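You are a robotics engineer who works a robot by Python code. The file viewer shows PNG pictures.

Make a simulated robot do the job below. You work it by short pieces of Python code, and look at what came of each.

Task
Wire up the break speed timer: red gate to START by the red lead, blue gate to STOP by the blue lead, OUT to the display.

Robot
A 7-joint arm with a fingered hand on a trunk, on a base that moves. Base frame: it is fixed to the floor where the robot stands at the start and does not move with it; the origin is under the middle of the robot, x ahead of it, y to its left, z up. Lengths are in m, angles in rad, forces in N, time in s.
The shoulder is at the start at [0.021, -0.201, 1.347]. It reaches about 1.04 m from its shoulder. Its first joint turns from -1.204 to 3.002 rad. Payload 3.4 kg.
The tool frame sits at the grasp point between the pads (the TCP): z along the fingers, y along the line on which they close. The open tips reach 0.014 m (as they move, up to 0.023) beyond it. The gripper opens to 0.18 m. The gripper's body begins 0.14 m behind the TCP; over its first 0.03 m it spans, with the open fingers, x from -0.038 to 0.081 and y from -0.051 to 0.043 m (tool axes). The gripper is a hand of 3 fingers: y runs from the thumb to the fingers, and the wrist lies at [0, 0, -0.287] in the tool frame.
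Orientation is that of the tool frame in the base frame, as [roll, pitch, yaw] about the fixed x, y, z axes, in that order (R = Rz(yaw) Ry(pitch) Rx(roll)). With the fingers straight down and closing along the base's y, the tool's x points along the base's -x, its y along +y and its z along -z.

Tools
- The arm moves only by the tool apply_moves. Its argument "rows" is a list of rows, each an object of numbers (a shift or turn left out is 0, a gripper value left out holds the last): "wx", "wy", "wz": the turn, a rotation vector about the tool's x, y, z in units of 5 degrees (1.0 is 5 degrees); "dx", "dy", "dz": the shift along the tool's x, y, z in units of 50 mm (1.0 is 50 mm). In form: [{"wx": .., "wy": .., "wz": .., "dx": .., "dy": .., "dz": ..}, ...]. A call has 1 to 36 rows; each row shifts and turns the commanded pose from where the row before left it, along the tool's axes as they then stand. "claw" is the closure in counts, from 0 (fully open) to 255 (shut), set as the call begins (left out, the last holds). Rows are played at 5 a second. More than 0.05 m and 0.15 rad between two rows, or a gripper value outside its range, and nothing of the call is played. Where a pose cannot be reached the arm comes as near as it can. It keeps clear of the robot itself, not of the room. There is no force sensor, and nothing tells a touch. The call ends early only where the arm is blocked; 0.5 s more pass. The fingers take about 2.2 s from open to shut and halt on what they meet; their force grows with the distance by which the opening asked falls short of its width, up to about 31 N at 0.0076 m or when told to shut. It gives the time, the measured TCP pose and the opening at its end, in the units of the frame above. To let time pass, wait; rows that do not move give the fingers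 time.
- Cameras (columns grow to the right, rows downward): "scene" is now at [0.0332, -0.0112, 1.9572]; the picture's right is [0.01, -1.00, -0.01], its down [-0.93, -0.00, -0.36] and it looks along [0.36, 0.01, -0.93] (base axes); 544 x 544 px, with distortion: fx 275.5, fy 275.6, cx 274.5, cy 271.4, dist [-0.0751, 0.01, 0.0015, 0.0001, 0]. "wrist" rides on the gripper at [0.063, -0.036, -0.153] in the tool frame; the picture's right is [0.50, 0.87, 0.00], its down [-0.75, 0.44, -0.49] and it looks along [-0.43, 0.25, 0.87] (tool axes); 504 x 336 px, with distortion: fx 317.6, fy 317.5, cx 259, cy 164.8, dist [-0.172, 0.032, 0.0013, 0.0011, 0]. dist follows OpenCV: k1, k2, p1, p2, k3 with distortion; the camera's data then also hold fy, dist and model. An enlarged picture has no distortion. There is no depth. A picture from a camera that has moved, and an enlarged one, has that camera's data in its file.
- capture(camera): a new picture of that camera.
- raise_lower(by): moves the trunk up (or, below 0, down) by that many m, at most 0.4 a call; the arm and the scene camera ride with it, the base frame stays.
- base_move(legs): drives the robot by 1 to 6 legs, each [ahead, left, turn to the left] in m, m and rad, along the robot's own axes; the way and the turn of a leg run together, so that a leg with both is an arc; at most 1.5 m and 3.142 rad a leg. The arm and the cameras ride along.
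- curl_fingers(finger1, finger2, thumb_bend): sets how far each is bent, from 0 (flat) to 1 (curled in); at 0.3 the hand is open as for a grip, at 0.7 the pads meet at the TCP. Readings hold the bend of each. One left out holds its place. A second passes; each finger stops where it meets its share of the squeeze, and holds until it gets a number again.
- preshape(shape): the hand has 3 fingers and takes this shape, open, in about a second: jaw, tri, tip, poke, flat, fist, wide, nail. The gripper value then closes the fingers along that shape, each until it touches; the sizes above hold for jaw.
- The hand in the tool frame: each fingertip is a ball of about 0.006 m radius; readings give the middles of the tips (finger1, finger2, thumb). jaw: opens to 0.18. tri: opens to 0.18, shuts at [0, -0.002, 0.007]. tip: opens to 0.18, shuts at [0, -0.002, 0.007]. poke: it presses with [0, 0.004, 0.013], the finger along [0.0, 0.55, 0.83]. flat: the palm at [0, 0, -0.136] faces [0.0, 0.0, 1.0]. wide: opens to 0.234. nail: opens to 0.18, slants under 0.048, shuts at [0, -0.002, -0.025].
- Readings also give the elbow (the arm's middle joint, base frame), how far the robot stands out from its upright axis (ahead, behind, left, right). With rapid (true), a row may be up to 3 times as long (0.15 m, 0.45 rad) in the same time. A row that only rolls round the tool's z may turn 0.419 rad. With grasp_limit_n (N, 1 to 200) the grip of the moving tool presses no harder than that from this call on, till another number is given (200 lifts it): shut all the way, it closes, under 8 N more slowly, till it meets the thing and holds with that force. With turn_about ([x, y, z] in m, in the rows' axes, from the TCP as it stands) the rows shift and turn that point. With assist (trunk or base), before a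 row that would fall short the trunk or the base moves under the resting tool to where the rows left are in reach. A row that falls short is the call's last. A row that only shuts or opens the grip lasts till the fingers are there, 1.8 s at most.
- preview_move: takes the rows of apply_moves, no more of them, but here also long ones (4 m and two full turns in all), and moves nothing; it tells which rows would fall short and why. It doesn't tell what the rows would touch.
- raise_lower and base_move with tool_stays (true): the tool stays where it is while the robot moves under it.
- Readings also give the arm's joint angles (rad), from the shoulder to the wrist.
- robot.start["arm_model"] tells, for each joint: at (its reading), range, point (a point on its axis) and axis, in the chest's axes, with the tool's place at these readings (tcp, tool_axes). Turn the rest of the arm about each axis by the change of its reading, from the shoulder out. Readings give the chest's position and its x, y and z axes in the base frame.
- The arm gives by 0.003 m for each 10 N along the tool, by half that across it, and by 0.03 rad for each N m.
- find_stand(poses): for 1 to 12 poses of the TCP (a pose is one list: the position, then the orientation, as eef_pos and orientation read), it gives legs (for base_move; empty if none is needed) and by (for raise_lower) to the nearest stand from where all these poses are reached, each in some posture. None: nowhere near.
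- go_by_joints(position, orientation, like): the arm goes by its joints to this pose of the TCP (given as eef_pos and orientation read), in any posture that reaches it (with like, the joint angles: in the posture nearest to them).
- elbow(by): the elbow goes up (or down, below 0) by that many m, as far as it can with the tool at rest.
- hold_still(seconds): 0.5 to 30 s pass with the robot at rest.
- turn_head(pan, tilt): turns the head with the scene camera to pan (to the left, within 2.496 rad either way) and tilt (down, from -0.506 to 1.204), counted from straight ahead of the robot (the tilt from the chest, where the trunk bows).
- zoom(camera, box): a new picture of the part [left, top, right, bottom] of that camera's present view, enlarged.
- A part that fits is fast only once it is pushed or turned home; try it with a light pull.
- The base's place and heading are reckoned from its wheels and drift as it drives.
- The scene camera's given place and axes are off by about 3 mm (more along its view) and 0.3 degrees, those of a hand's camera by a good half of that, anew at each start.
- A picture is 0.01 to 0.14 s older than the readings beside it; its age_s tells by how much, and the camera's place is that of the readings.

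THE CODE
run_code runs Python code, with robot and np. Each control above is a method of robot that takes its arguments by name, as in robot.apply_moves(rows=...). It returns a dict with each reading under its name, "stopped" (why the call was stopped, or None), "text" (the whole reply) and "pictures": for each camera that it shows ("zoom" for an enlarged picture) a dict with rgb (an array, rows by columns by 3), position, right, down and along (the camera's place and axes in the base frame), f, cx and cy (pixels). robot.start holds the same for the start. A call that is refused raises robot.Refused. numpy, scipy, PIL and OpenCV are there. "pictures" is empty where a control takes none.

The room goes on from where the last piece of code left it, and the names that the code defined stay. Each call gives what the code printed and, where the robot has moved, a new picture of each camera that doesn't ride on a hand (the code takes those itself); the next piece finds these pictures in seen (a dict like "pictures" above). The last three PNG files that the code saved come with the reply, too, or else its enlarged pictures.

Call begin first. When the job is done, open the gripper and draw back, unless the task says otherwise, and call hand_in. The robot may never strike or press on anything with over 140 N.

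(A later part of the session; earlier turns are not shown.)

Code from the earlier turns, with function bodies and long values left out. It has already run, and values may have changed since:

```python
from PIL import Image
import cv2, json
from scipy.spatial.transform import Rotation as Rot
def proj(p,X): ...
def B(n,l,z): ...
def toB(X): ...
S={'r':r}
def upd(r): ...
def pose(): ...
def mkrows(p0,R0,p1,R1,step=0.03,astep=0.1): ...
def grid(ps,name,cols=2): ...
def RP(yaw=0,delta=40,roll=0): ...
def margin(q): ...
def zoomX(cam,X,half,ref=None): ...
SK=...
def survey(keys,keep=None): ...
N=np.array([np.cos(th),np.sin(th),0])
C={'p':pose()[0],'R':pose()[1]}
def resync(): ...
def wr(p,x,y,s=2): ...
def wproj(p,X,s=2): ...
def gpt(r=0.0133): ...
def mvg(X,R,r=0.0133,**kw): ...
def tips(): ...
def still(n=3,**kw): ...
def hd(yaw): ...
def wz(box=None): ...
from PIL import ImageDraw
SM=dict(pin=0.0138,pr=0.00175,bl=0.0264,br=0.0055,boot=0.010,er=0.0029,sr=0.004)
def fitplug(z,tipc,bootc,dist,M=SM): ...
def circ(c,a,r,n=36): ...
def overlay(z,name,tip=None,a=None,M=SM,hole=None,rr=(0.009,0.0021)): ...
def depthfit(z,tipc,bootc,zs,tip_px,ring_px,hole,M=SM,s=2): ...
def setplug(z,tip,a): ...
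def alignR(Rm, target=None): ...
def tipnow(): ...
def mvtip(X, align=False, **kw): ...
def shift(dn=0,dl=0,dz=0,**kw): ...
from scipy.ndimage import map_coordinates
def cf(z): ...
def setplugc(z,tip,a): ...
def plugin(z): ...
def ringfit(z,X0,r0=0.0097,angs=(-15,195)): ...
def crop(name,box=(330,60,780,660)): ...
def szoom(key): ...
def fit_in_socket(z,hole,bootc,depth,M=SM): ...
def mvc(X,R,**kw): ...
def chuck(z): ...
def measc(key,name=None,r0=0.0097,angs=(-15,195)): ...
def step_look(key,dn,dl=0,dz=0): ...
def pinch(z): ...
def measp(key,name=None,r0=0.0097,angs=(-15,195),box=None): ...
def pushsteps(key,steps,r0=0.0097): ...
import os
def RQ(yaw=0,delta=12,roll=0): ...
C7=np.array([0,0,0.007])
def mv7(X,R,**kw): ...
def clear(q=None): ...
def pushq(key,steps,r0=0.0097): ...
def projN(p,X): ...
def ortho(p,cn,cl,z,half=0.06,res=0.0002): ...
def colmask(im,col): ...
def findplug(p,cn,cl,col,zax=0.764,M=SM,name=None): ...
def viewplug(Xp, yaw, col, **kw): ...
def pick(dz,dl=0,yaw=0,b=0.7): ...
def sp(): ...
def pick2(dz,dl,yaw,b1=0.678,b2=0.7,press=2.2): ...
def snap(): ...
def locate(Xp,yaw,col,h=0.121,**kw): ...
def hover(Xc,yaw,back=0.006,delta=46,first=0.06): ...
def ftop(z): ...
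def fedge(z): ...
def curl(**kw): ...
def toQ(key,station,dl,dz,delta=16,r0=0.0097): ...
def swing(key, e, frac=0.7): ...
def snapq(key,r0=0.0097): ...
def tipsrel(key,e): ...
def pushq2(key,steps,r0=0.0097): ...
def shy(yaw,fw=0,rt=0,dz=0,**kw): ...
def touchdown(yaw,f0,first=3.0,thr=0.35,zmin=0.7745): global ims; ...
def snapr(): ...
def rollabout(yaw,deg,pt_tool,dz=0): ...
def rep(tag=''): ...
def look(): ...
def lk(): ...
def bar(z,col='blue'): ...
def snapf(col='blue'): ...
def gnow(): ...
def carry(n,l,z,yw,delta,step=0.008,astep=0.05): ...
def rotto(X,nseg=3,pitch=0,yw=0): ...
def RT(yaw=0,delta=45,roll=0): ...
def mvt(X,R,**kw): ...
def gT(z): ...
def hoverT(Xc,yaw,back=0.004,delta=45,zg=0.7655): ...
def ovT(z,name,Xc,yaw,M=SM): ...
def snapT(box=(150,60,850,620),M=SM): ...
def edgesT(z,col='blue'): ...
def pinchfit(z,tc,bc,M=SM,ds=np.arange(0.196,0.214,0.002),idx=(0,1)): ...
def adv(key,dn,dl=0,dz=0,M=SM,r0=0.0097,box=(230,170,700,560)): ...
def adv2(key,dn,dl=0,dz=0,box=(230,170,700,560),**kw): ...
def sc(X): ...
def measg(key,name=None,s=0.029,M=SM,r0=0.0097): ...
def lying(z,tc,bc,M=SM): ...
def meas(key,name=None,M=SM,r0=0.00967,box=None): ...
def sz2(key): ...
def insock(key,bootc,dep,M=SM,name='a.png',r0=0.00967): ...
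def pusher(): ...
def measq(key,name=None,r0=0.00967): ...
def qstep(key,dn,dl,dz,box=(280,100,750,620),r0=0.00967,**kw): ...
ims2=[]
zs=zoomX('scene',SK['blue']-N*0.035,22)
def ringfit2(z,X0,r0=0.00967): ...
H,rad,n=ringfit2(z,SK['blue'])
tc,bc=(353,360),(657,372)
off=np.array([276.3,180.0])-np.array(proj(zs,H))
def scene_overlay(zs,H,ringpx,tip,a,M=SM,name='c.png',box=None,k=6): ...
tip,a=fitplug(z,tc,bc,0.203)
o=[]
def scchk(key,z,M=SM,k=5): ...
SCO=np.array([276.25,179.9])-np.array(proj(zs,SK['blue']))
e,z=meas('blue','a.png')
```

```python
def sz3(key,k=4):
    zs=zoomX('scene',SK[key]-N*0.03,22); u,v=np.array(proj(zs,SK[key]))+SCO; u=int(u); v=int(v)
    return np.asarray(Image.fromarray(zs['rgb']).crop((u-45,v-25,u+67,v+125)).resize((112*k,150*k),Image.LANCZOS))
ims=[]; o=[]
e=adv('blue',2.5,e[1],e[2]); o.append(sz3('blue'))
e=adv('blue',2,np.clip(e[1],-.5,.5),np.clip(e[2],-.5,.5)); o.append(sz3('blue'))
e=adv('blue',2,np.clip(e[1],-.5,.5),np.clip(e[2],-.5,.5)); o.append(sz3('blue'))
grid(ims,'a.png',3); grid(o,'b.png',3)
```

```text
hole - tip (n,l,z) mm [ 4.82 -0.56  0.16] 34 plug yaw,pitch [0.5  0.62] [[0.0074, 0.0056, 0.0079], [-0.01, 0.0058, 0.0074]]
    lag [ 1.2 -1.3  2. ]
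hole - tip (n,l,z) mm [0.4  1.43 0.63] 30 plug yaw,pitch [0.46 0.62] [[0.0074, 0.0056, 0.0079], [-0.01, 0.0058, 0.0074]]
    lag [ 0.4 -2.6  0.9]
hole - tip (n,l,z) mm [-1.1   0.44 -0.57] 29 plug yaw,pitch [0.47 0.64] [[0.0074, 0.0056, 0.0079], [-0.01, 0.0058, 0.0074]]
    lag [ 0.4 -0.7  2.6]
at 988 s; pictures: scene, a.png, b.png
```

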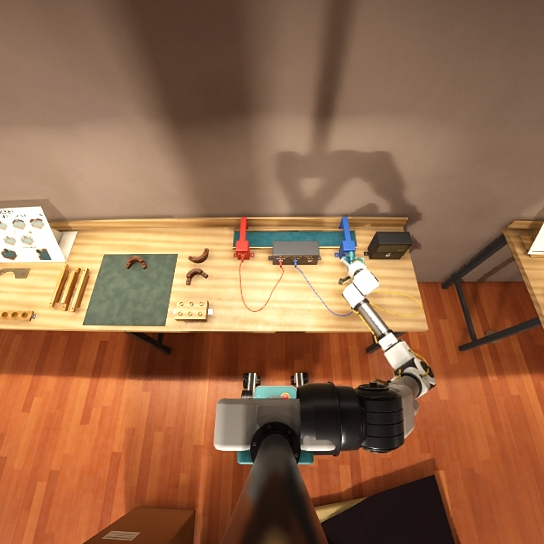

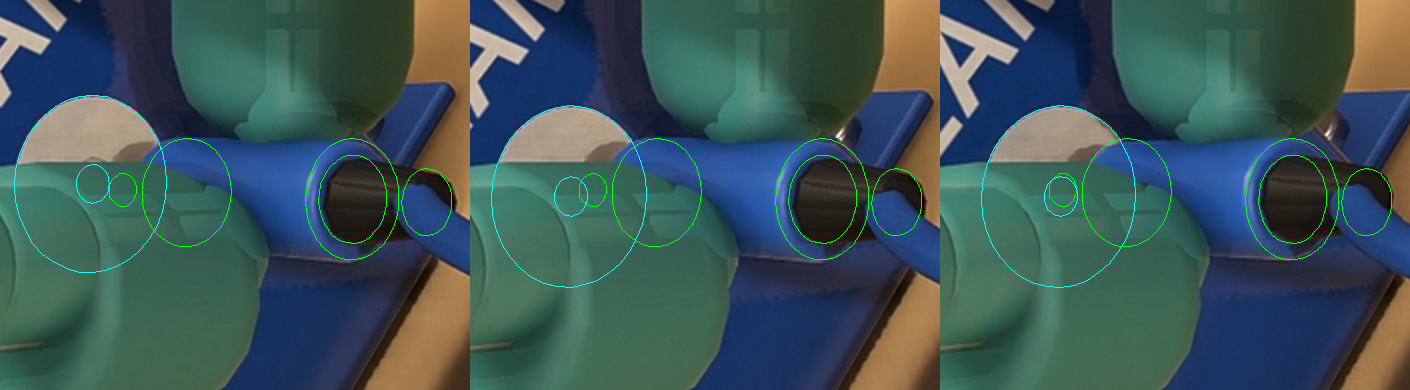

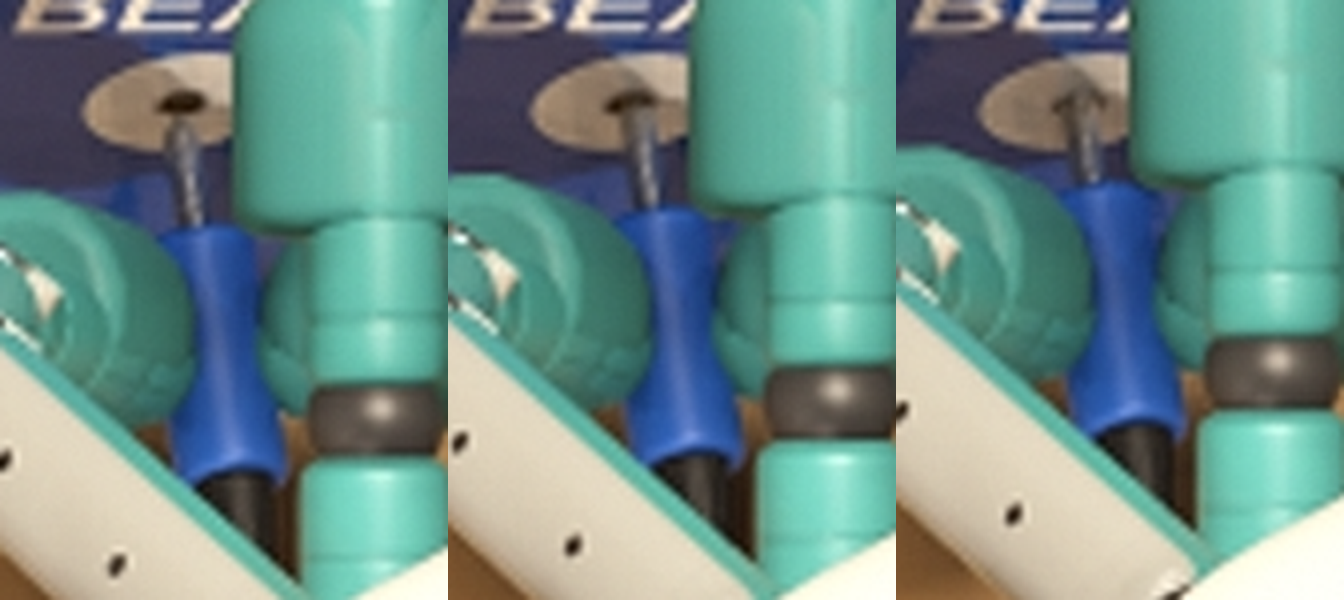

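```python
ims=[]; o=[]
e=adv('blue',1.5,0.2,-0.4); o.append(sz3('blue'))
e=adv('blue',1.5,0,0); o.append(sz3('blue'))
grid(ims,'a.png',3); grid(o,'b.png',3)
```

```text
hole - tip (n,l,z) mm [-1.73  0.53 -0.06] 30 plug yaw,pitch [0.38 0.54] [[0.0074, 0.0056, 0.0079], [-0.0094, 0.0054, 0.008]]
    lag [ 1.  -1.8  2. ]
hole - tip (n,l,z) mm [-3.3  -0.35  0.02] 32 plug yaw,pitch [0.42 0.58] [[0.008, 0.0053, 0.0078], [-0.0098, 0.0045, 0.0069]]
    lag [ 1.2 -0.6  1.6]
at 989 s; pictures: scene, a.png, b.png
```

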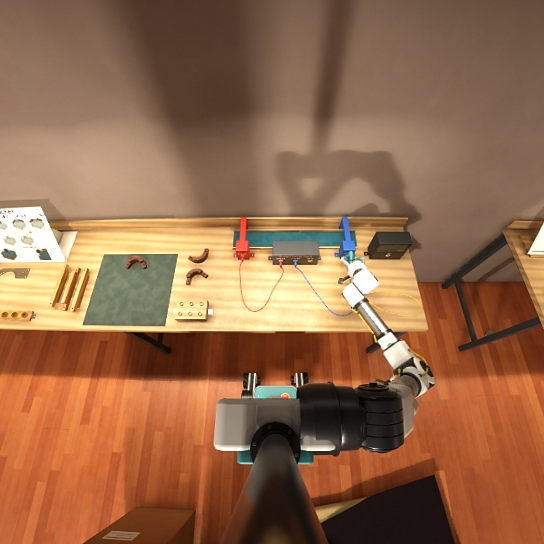

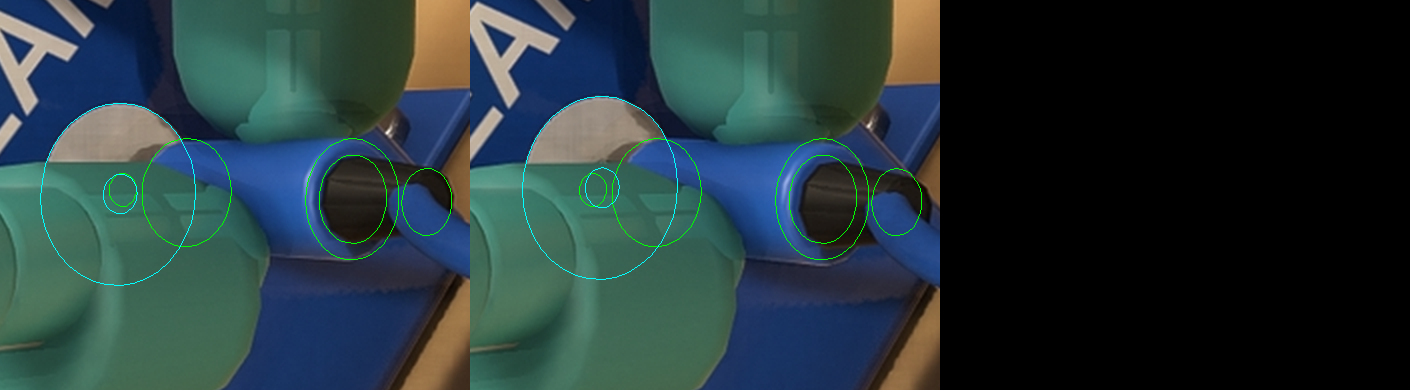

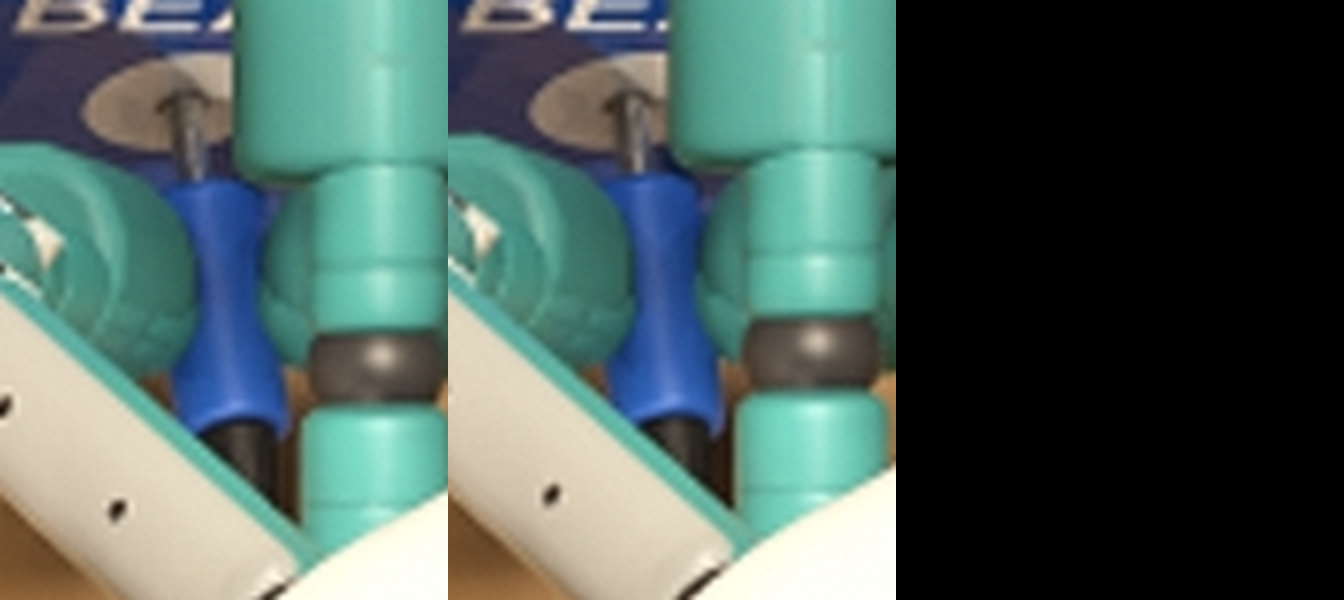

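```python
ims=[]; o=[sz3('blue')]
e=adv('blue',1.3,-0.2,0); o.append(sz3('blue'))
grid(ims,'a.png',1); grid(o,'b.png',3)
```

```text
hole - tip (n,l,z) mm [-4.85  0.23  0.5 ] 33 plug yaw,pitch [0.41 0.6 ] [[0.0084, 0.0052, 0.0063], [-0.0098, 0.0045, 0.0069]]
    lag [ 1.5 -1.   1.6]
at 990 s; pictures: scene, a.png, b.png
```

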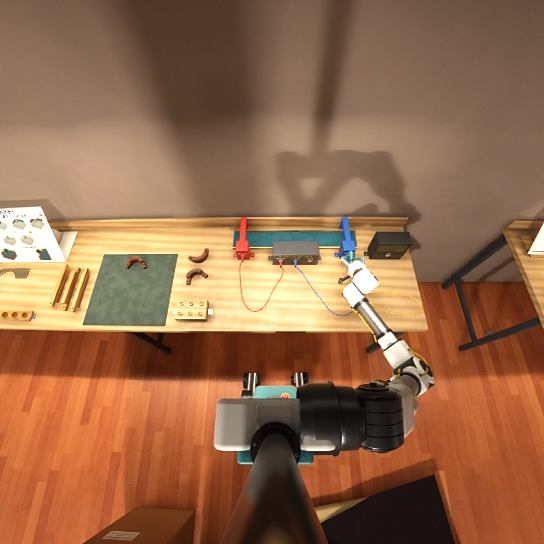

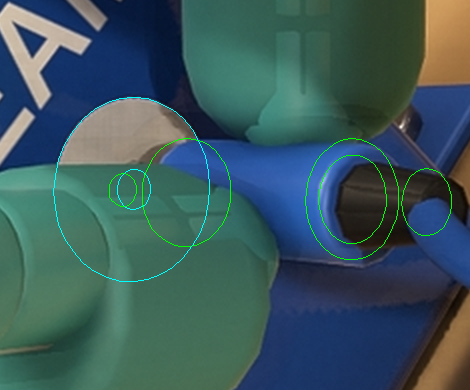

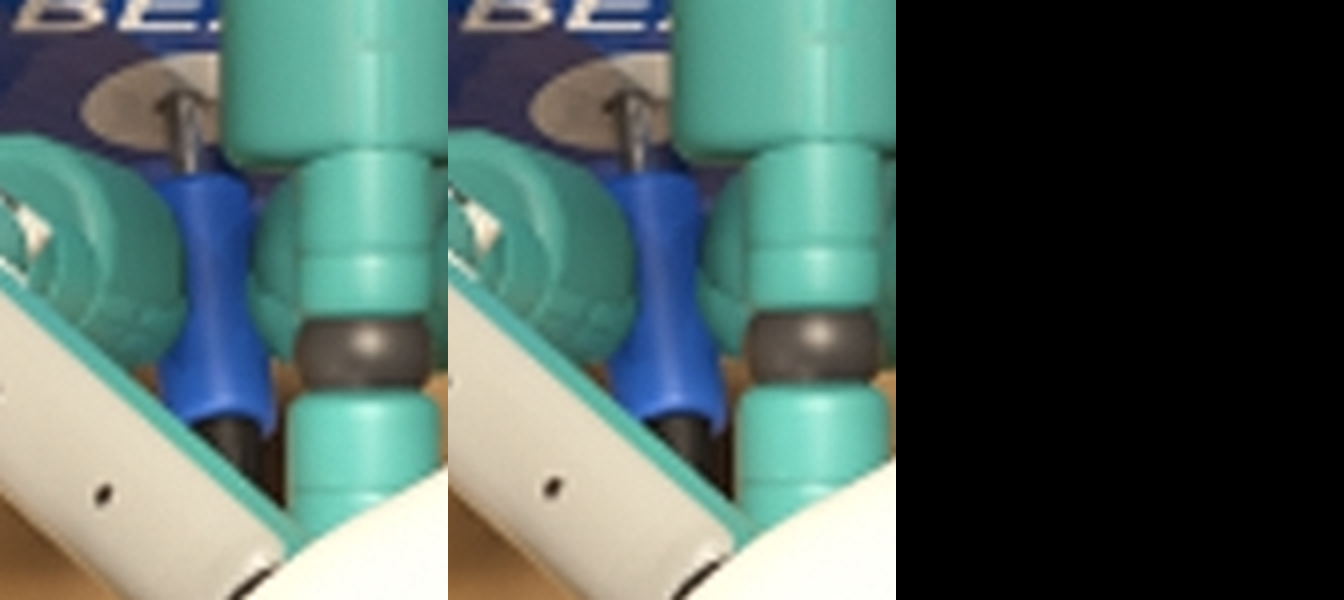

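```python
ims=[]; o=[]
e=adv('blue',0,0,1.0); o.append(sz3('blue'))
e=adv('blue',0,0.8,-0.3); o.append(sz3('blue'))
e=adv('blue',0.3,-0.8,-0.5); o.append(sz3('blue'))
grid(ims,'a.png',3); grid(o,'b.png',3)
```

```text
hole - tip (n,l,z) mm [-4.89 -0.02 -0.06] 33 plug yaw,pitch [0.48 0.55] [[0.0084, 0.0052, 0.0063], [-0.0098, 0.0045, 0.0069]]
    lag [ 0.6 -1.5  1.4]
hole - tip (n,l,z) mm [-4.92 -0.07 -0.6 ] 31 plug yaw,pitch [0.47 0.54] [[0.0084, 0.0052, 0.0063], [-0.0098, 0.0045, 0.0069]]
    lag [ 0.6 -2.2  1.9]
hole - tip (n,l,z) mm [-4.69 -0.33 -0.5 ] 31 plug yaw,pitch [0.48 0.59] [[0.0084, 0.0052, 0.0063], [-0.0098, 0.0045, 0.0069]]
    lag [ 0.1 -1.5  2.2]
at 991 s; pictures: scene, a.png, b.png
```

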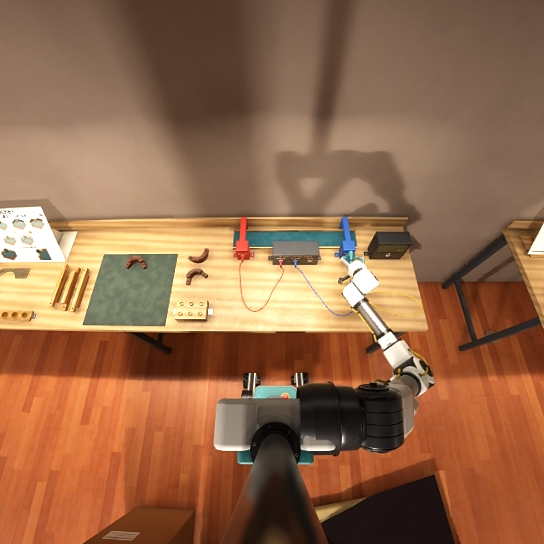

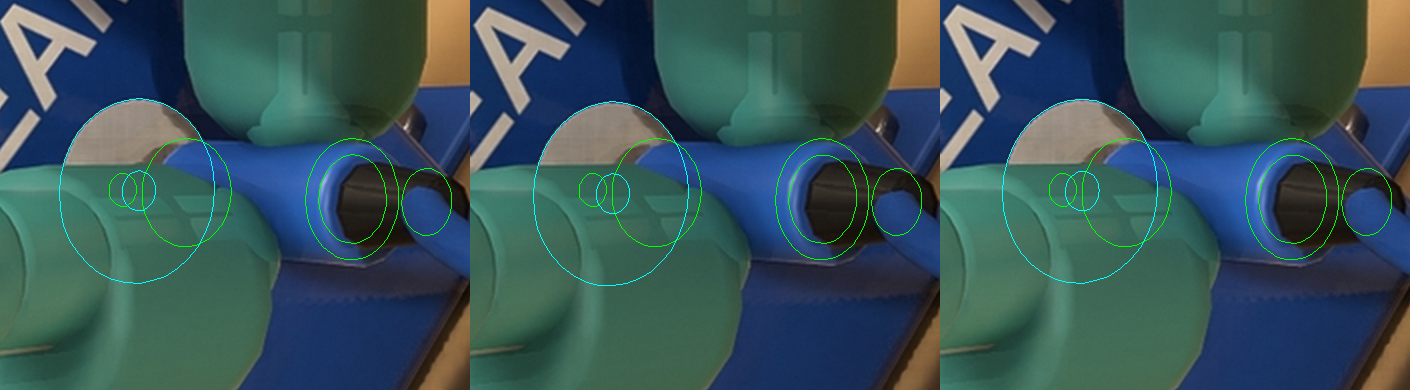

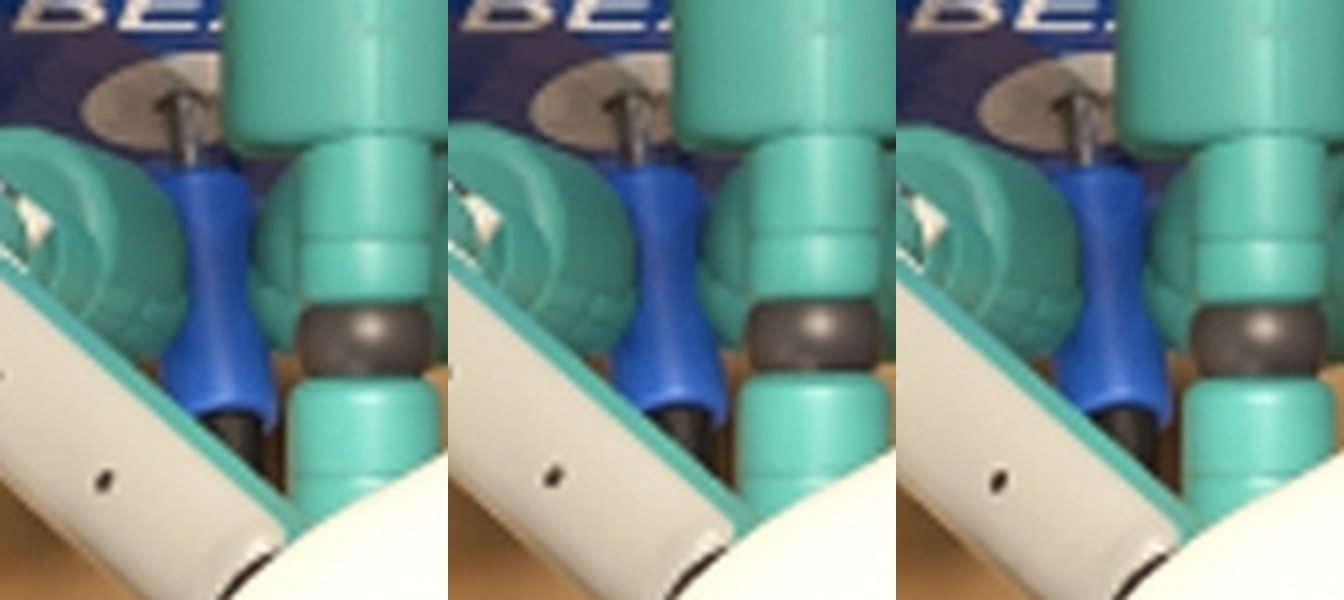

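```python
ims=[]; o=[]
e=adv('blue',0.8,0,0); o.append(sz3('blue'))
curl(finger1=0.642,finger2=0.642); e=adv('blue',0,0,0); o.append(sz3('blue'))
upd(robot.hold_still(seconds=1.0)); e=adv('blue',0,0,0); o.append(sz3('blue'))
grid(ims,'a.png',3); grid(o,'b.png',3)
```

```text
hole - tip (n,l,z) mm [-4.95  0.31  0.2 ] 31 plug yaw,pitch [0.49 0.57] [[0.0077, 0.004, 0.0077], [-0.0098, 0.0045, 0.0069]]
    lag [-0.4 -1.8  1.7]
hole - tip (n,l,z) mm [-5.28 -0.04 -0.64] 37 plug yaw,pitch [0.47 0.65] [[0.0169, 0.0099, 0.0078], [-0.0167, 0.0098, 0.0071]]
    lag [ 1.2 -1.8  0.4]
hole - tip (n,l,z) mm [-5.22 -0.01 -0.6 ] 39 plug yaw,pitch [0.47 0.65] [[0.0169, 0.0099, 0.0078], [-0.0167, 0.0098, 0.0071]]
    lag [ 1.  -1.9  0.4]
at 994 s; pictures: scene, a.png, b.png
```

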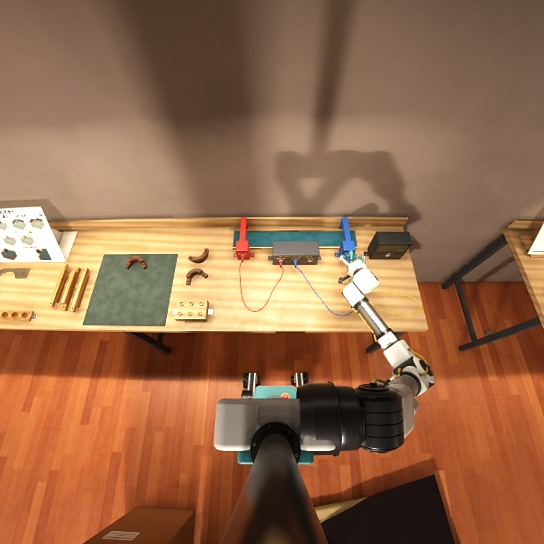

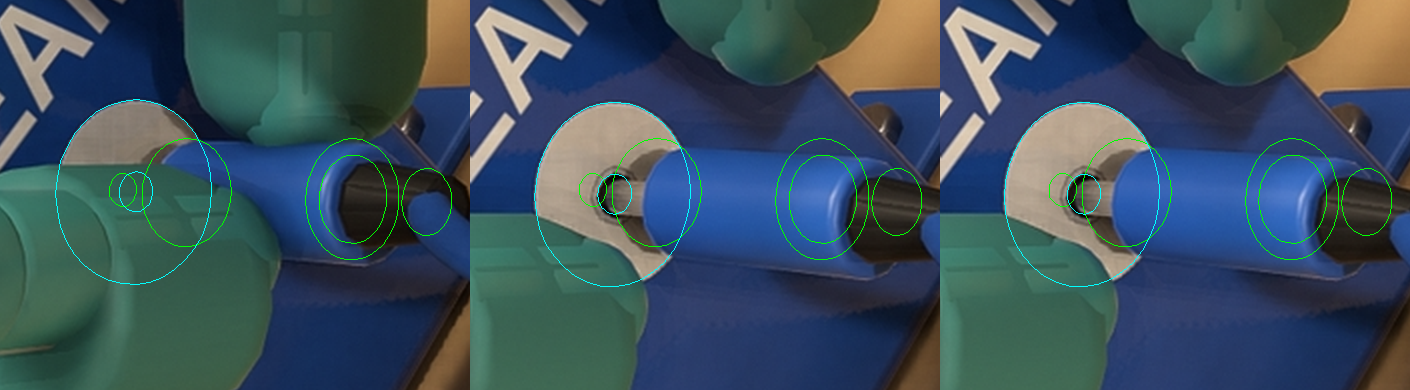

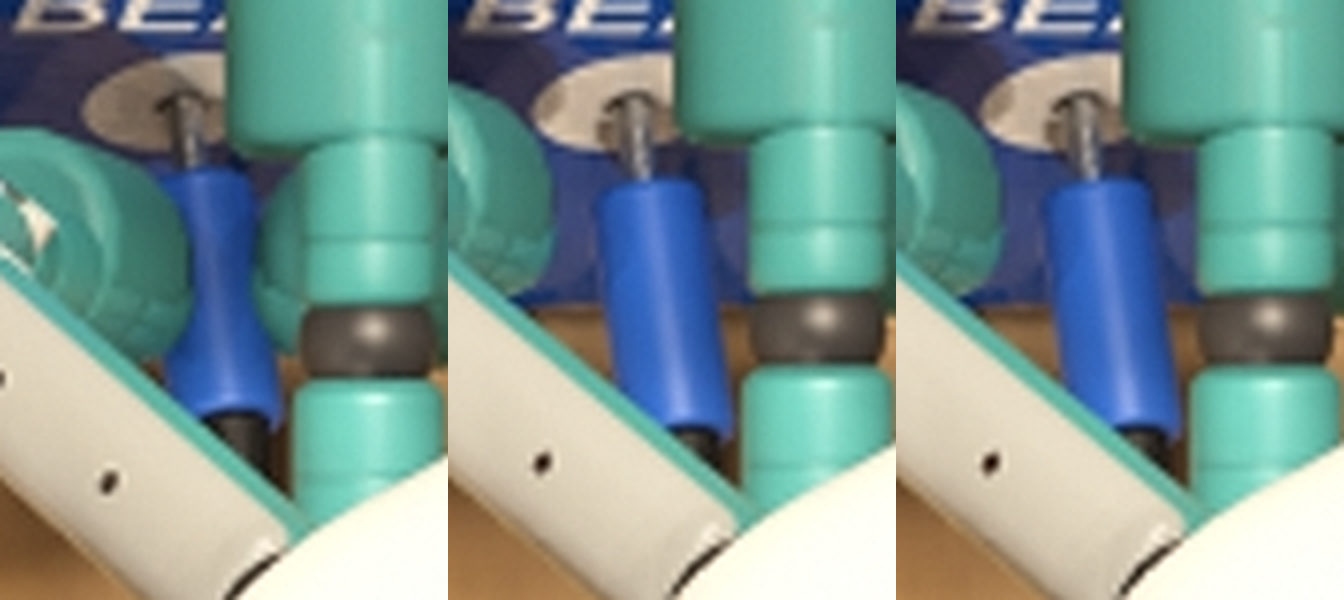

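```python
shift(-2,0,12,step=0.003); shift(-10,0,25,step=0.006); shift(-40,0,35,step=0.012)
o=[sz3('blue')]
curl(finger1=0.52,finger2=0.52); curl(thumb_bend=0.60); curl(finger1=0.642,finger2=0.642,thumb_bend=0.642); rep()
upd(robot.elbow(by=0.12)); resync(); print(clear(),S['r']['joint angles'])
o.append(sz3('blue')); grid(o,'b.png',2)
for Rt,X in ((RQ(0,30),SK['blue']+B(-0.085,0,0.07)),):
    print(robot.preview_move(rows=mkrows(C['p'],C['R'],X-Rt@C7,Rt,0.04,0.14)[:36])['text'])
```

```text
at [ 0.6795 -0.3537  0.821 ] err mm [ 2.3 -1.5  0.9] ang [-0.46 -0.07 -0.07] q [ 0.26  0.71 -0.61  1.61  0.24 -0.78  0.71] w 0.0502
at [ 0.6684 -0.3524  0.8477] err mm [ 1.2 -0.3  2.6] ang [-0.46 -0.07 -0.07] q [ 0.25  0.77 -0.61  1.71  0.25 -0.83  0.75] w 0.0502
at [ 0.6291 -0.3528  0.8828] err mm [ 1.9 -0.7  2.7] ang [-0.46 -0.07 -0.07] q [ 0.15  0.86 -0.55  1.9   0.25 -0.91  0.8 ] w 0.0502
 fingers [0.64, 0.64, 0.65] [[0.0179, 0.01, 0.0073], [-0.0181, 0.0101, 0.0081], [0.0002, -0.0194, 0.0077]] sp 34.3 w 0.0193
{'block': array([ 0.378, -0.33 ,  1.042]), 'ax6': array([ 0.69, -0.21,  0.69]), 'wrist': array([ 0.423, -0.344,  1.088]), 'fore': array([ 0.226, -0.488,  1.145]), 'elbow': array([ 0.14 , -0.538,  1.208])} [0.649, 1.148, -1.309, 1.878, 0.143, -0.742, 1.351]
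every row is in reach
fingertips at the last pose, as now bent (base frame): [[0.726, 0.001, 0.865], [0.709, 0.03, 0.865], [0.73, 0.023, 0.89]]
at 1004 s; pictures: scene, b.png
```

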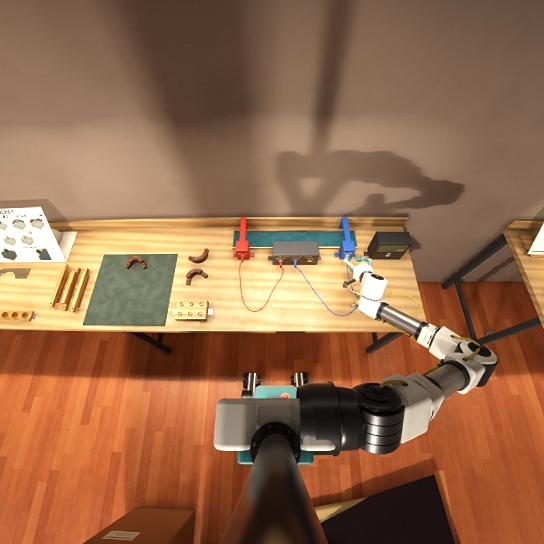

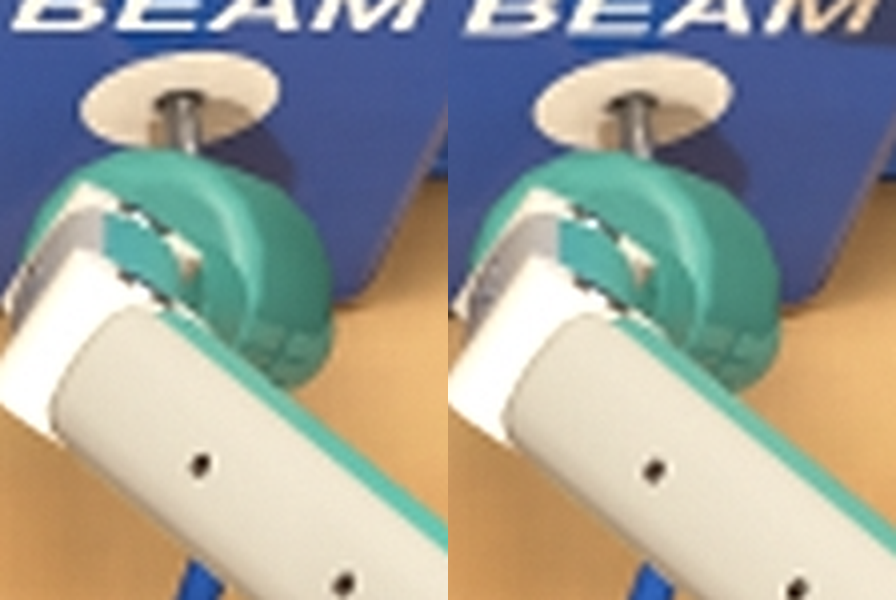

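```python
mv7(SK['blue']+B(-0.10,0,0.09),RP(0,40)@Rot.from_euler('z',-30,degrees=True).as_matrix(),step=0.02); print(clear())
toQ('blue',43,0,25,delta=17)
grid([sz3('blue')],'b.png',1)
```

```text
at [ 0.6075 -0.3561  0.8976] err mm [-0.7 -1.1 -2.1] ang [ 0.06  0.15 -0.15] q [ 0.87  1.25 -1.66  1.92 -0.13 -0.69  0.13] w 0.0192
{'block': array([ 0.342, -0.358,  1.037]), 'ax6': array([0.64, 0.13, 0.76]), 'wrist': array([ 0.384, -0.35 ,  1.087]), 'fore': array([ 0.211, -0.51 ,  1.172]), 'elbow': array([ 0.135, -0.556,  1.25 ])}
at [ 0.622  -0.355   0.8774] err mm [-0.5  0.  -1.3] ang [-0.    0.09  0.02] q [ 1.04  1.17 -1.98  1.74 -0.61 -0.71 -0.91] w 0.0192
at [ 0.6632 -0.3544  0.8524] err mm [-0.6  0.6  0.2] ang [ 0.    0.26 -0.09] q [ 0.9   1.   -1.9   1.42 -0.99 -0.81 -0.55] w 0.0192
{'block': array([ 0.377, -0.407,  0.907]), 'ax6': array([0.15, 0.86, 0.49]), 'wrist': array([ 0.387, -0.35 ,  0.94 ]), 'fore': array([ 0.261, -0.497,  1.099]), 'elbow': array([ 0.196, -0.51 ,  1.197])}
hole - chuck mm [ 44.24   2.2  -45.85] 27 | by reading [ 43.6  -0.6 -45.1]
at [ 0.6651 -0.3544  0.8395] err mm [ 0.6  1.2 -2.6] ang [-0.    0.03  0.02] q [ 0.88  0.98 -1.9   1.38 -1.   -0.81 -0.52] w 0.0192
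hole - chuck mm [ 42.69   2.24 -36.54] 40 | by reading [ 41.7  -0.6 -32.3]
at [ 0.6635 -0.3556  0.8366] err mm [ 0.4  0.6 -0.3] ang [ 0.06  0.03 -0.04] q [ 0.88  0.98 -1.9   1.36 -1.01 -0.81 -0.51] w 0.0192
hole - chuck mm [ 43.55   2.33 -30.33] 47 | by reading [ 43.3   0.6 -29.4]
at [ 0.6617 -0.3534  0.831 ] err mm [-2.   0.4 -0.5] ang [ 0.17  0.03 -0.04] q [ 0.87  0.97 -1.9   1.35 -1.02 -0.82 -0.5 ] w 0.0192
hole - chuck mm [ 45.51   1.3  -25.34] 41 | by reading [ 45.2  -1.6 -23.5]
{'block': array([ 0.377, -0.408,  0.889]), 'ax6': array([0.14, 0.88, 0.45]), 'wrist': array([ 0.387, -0.35 ,  0.919]), 'fore': array([ 0.264, -0.491,  1.085]), 'elbow': array([ 0.2  , -0.501,  1.184])}
at 1016 s; pictures: scene, a.png, b.png
```

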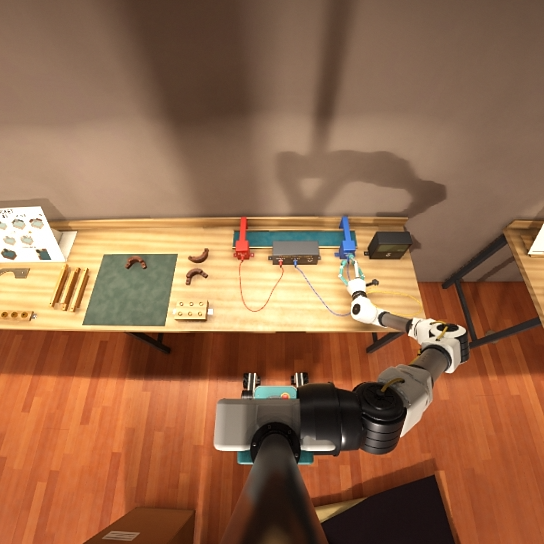

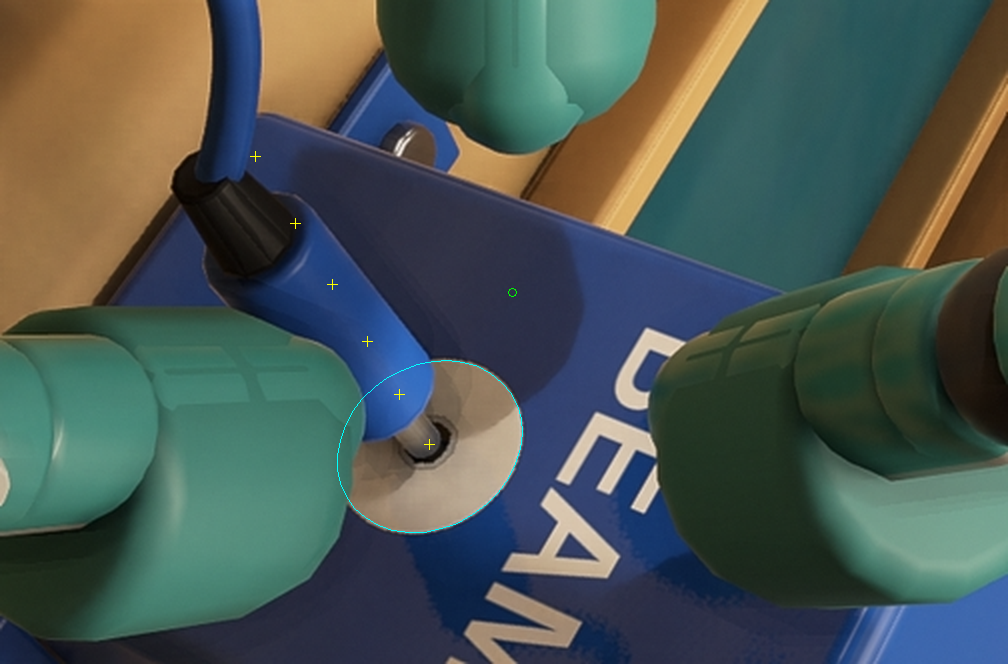

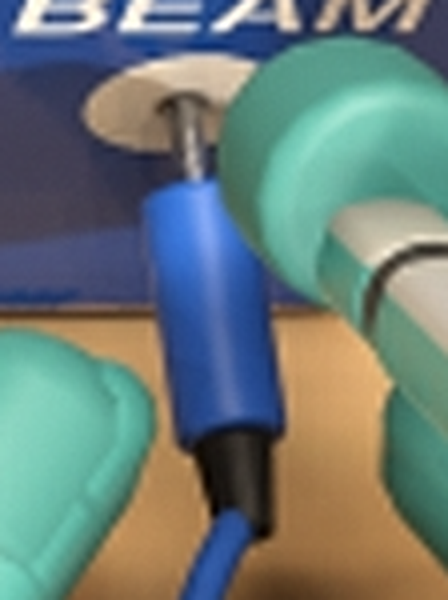

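```python
SK['blue']=B(0.7118,-0.3545,0.8055)
e,z=measq('blue'); tip,a=fit_in_socket(z,z['H'],(200,186),0.003); overlay(z,'c.png',tip,a,hole=z['H'])
print((toB(tip-a*0.0502-z['H'])*1000).round(1))
def qstep(key,dn,dl,dz,box=(280,100,750,620),r0=0.00967,**kw):
    if dn or dl or dz: shift(dn,dl,dz,quiet=True,**kw)
    e,z=measq(key,'t.png',r0); ims.append(crop('t.png',box)); os.remove('t.png'); ims2.append(sz3(key))
    print('   lag',(toB(pose()[0]-C['p'])*1000).round(1),'tips rel',tipsrel(key,e).tolist(),S['r']['bend']); return e,z
ims=[];ims2=[]; bx=(200,60,800,620)
e,z=qstep('blue',e[0]-43,e[1],-12,box=bx)
e,z=qstep('blue',e[0]-43,e[1],-11,box=bx)
e,z=qstep('blue',e[0]-43,e[1],e[2]-9.5,box=bx)
grid(ims,'a.png',3); grid(ims2,'b.png',3); print(clear())
```

```text
hole - chuck mm [ 43.81   0.7  -24.43] 53 | by reading [ 43.5  -1.1 -23.2]
yaw,pitch [3.77 6.19]
[-46.8  -3.1  -5.1]
hole - chuck mm [ 42.71  -0.62 -12.19] 66 | by reading [ 41.8  -1.6 -10.9]
   lag [-1.2  0.3 -1.1] tips rel [[-44.1, -16.5, 1.6], [-44.4, 17.0, 1.6], [-36.4, 0.4, 30.5]] [0.64, 0.64, 0.65]
hole - chuck mm [42.17  1.24 -1.7 ] 42 | by reading [41.2  1.1 -0.3]
   lag [-0.4 -1.9 -0.7] tips rel [[-43.5, -18.3, -8.9], [-43.8, 15.2, -8.9], [-35.8, -1.4, 20.0]] [0.64, 0.64, 0.65]
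hole - chuck mm [43.91 -1.11 10.47] 21 | by reading [43.8 -2.9 11.1]
   lag [-2.1  1.  -0.8] tips rel [[-45.3, -16.0, -21.0], [-45.6, 17.5, -21.0], [-37.5, 0.9, 7.9]] [0.64, 0.64, 0.65]
{'block': array([ 0.378, -0.408,  0.859]), 'ax6': array([0.12, 0.92, 0.38]), 'wrist': array([ 0.386, -0.348,  0.884]), 'fore': array([ 0.271, -0.479,  1.064]), 'elbow': array([ 0.209, -0.482,  1.165])}
at 1019 s; pictures: scene, c.png, a.png, b.png
```

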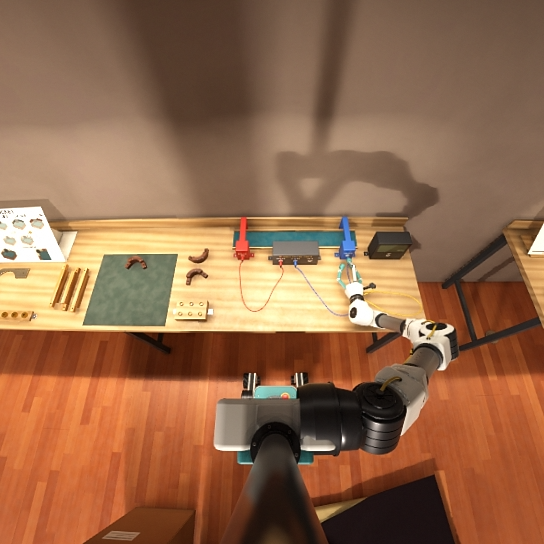

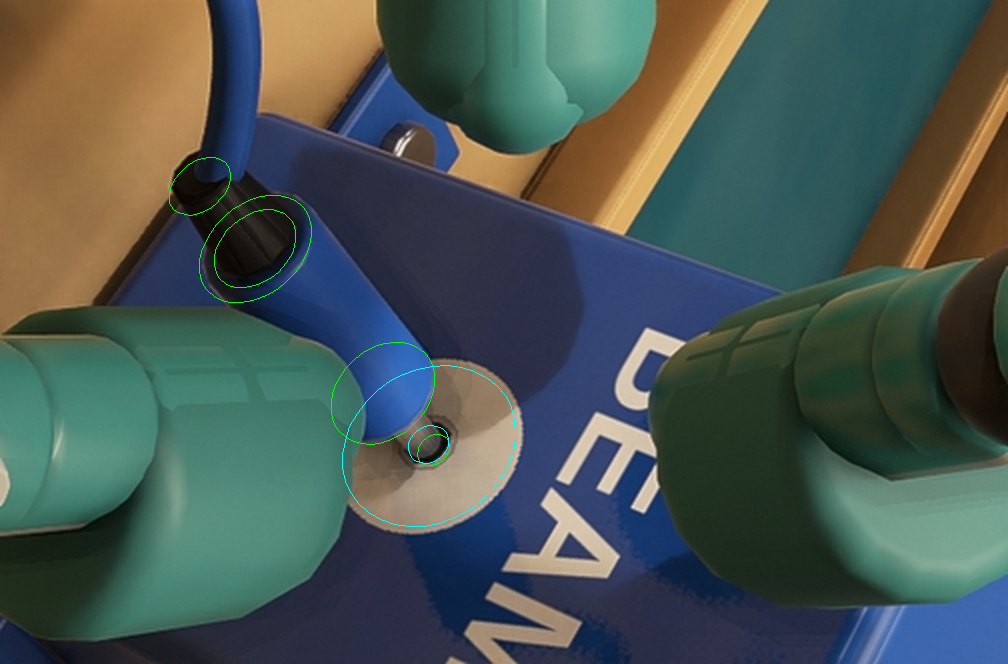

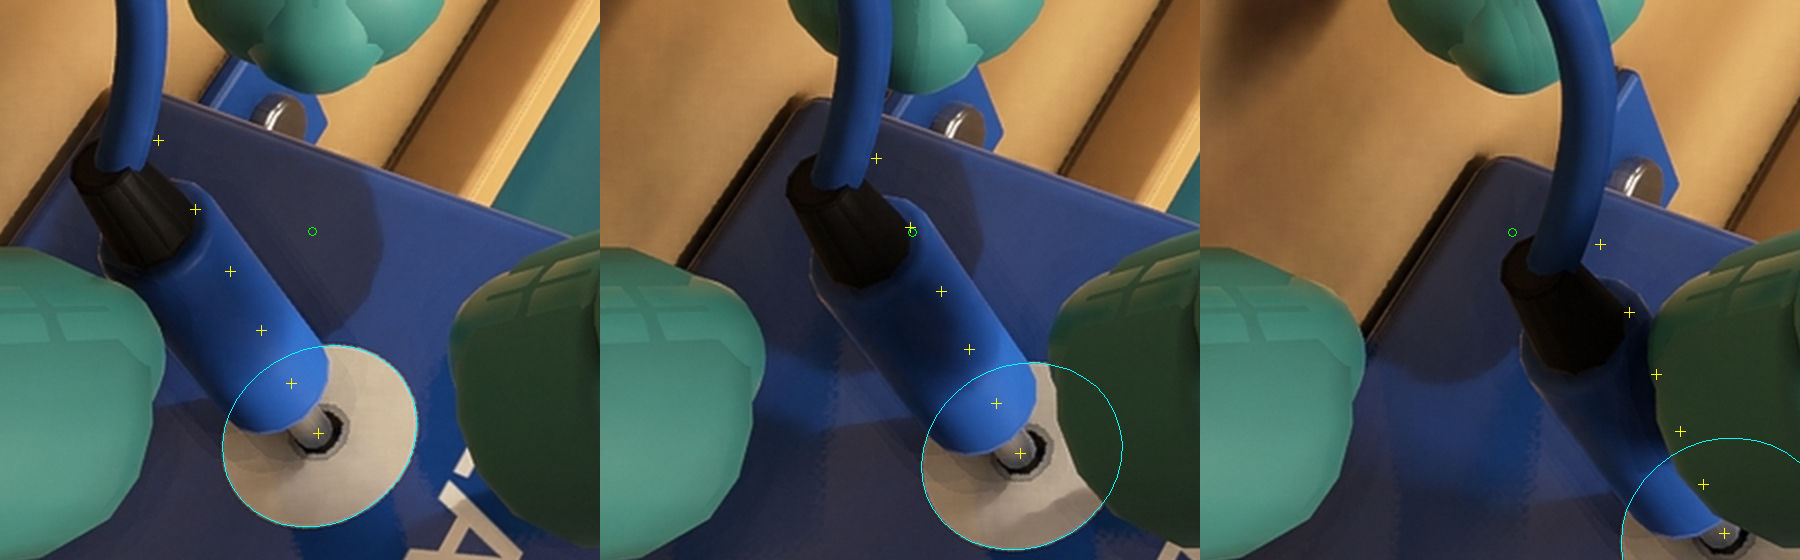

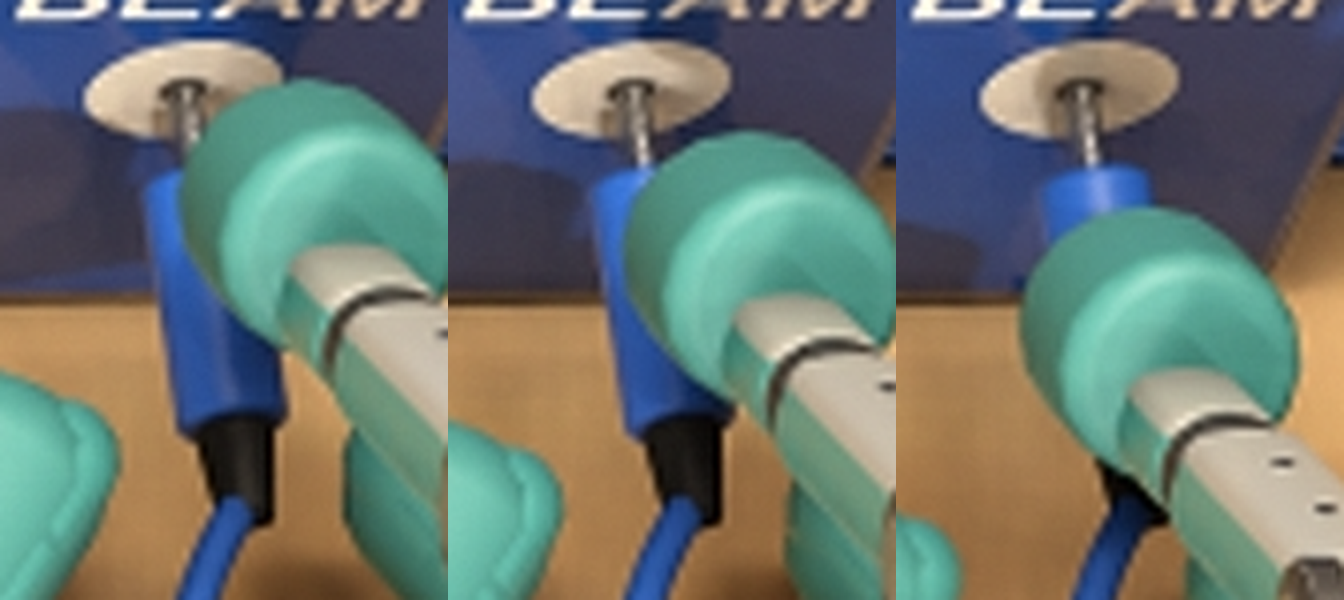

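```python
ims=[];ims2=[]
e,z=qstep('blue',0.5,-2.0,0.8,box=bx,grasp_limit_n=6)
curl(finger1=0.672,finger2=0.672); e,z=qstep('blue',0,0,0,box=bx)
curl(finger1=0.692,finger2=0.692); e,z=qstep('blue',0,0,0,box=bx)
grid(ims,'a.png',3); grid(ims2,'b.png',3)
```

```text
hole - chuck mm [42.65  0.87 10.58] 26 | by reading [42.6  1.8 10.4]
   lag [-1.3 -1.7 -0.9] tips rel [[-44.1, -18.0, -21.1], [-44.4, 15.5, -21.1], [-36.2, -1.1, 7.7]] [0.64, 0.64, 0.65]
hole - chuck mm [42.62  1.47 10.47] 28 | by reading [42.7  1.9 10.4]
   lag [-1.4 -1.9 -0.9] tips rel [[-44.0, -13.8, -16.9], [-43.3, 10.6, -16.5], [-36.2, -1.7, 7.8]] [0.67, 0.67, 0.65]
hole - chuck mm [42.63  1.43 10.52] 28 | by reading [42.6  1.8 10.4]
   lag [-1.4 -1.8 -0.9] tips rel [[-42.8, -8.2, -14.5], [-43.2, 6.6, -13.8], [-36.2, -1.6, 7.8]] [0.69, 0.69, 0.65]
at 1022 s; pictures: scene, a.png, b.png
```

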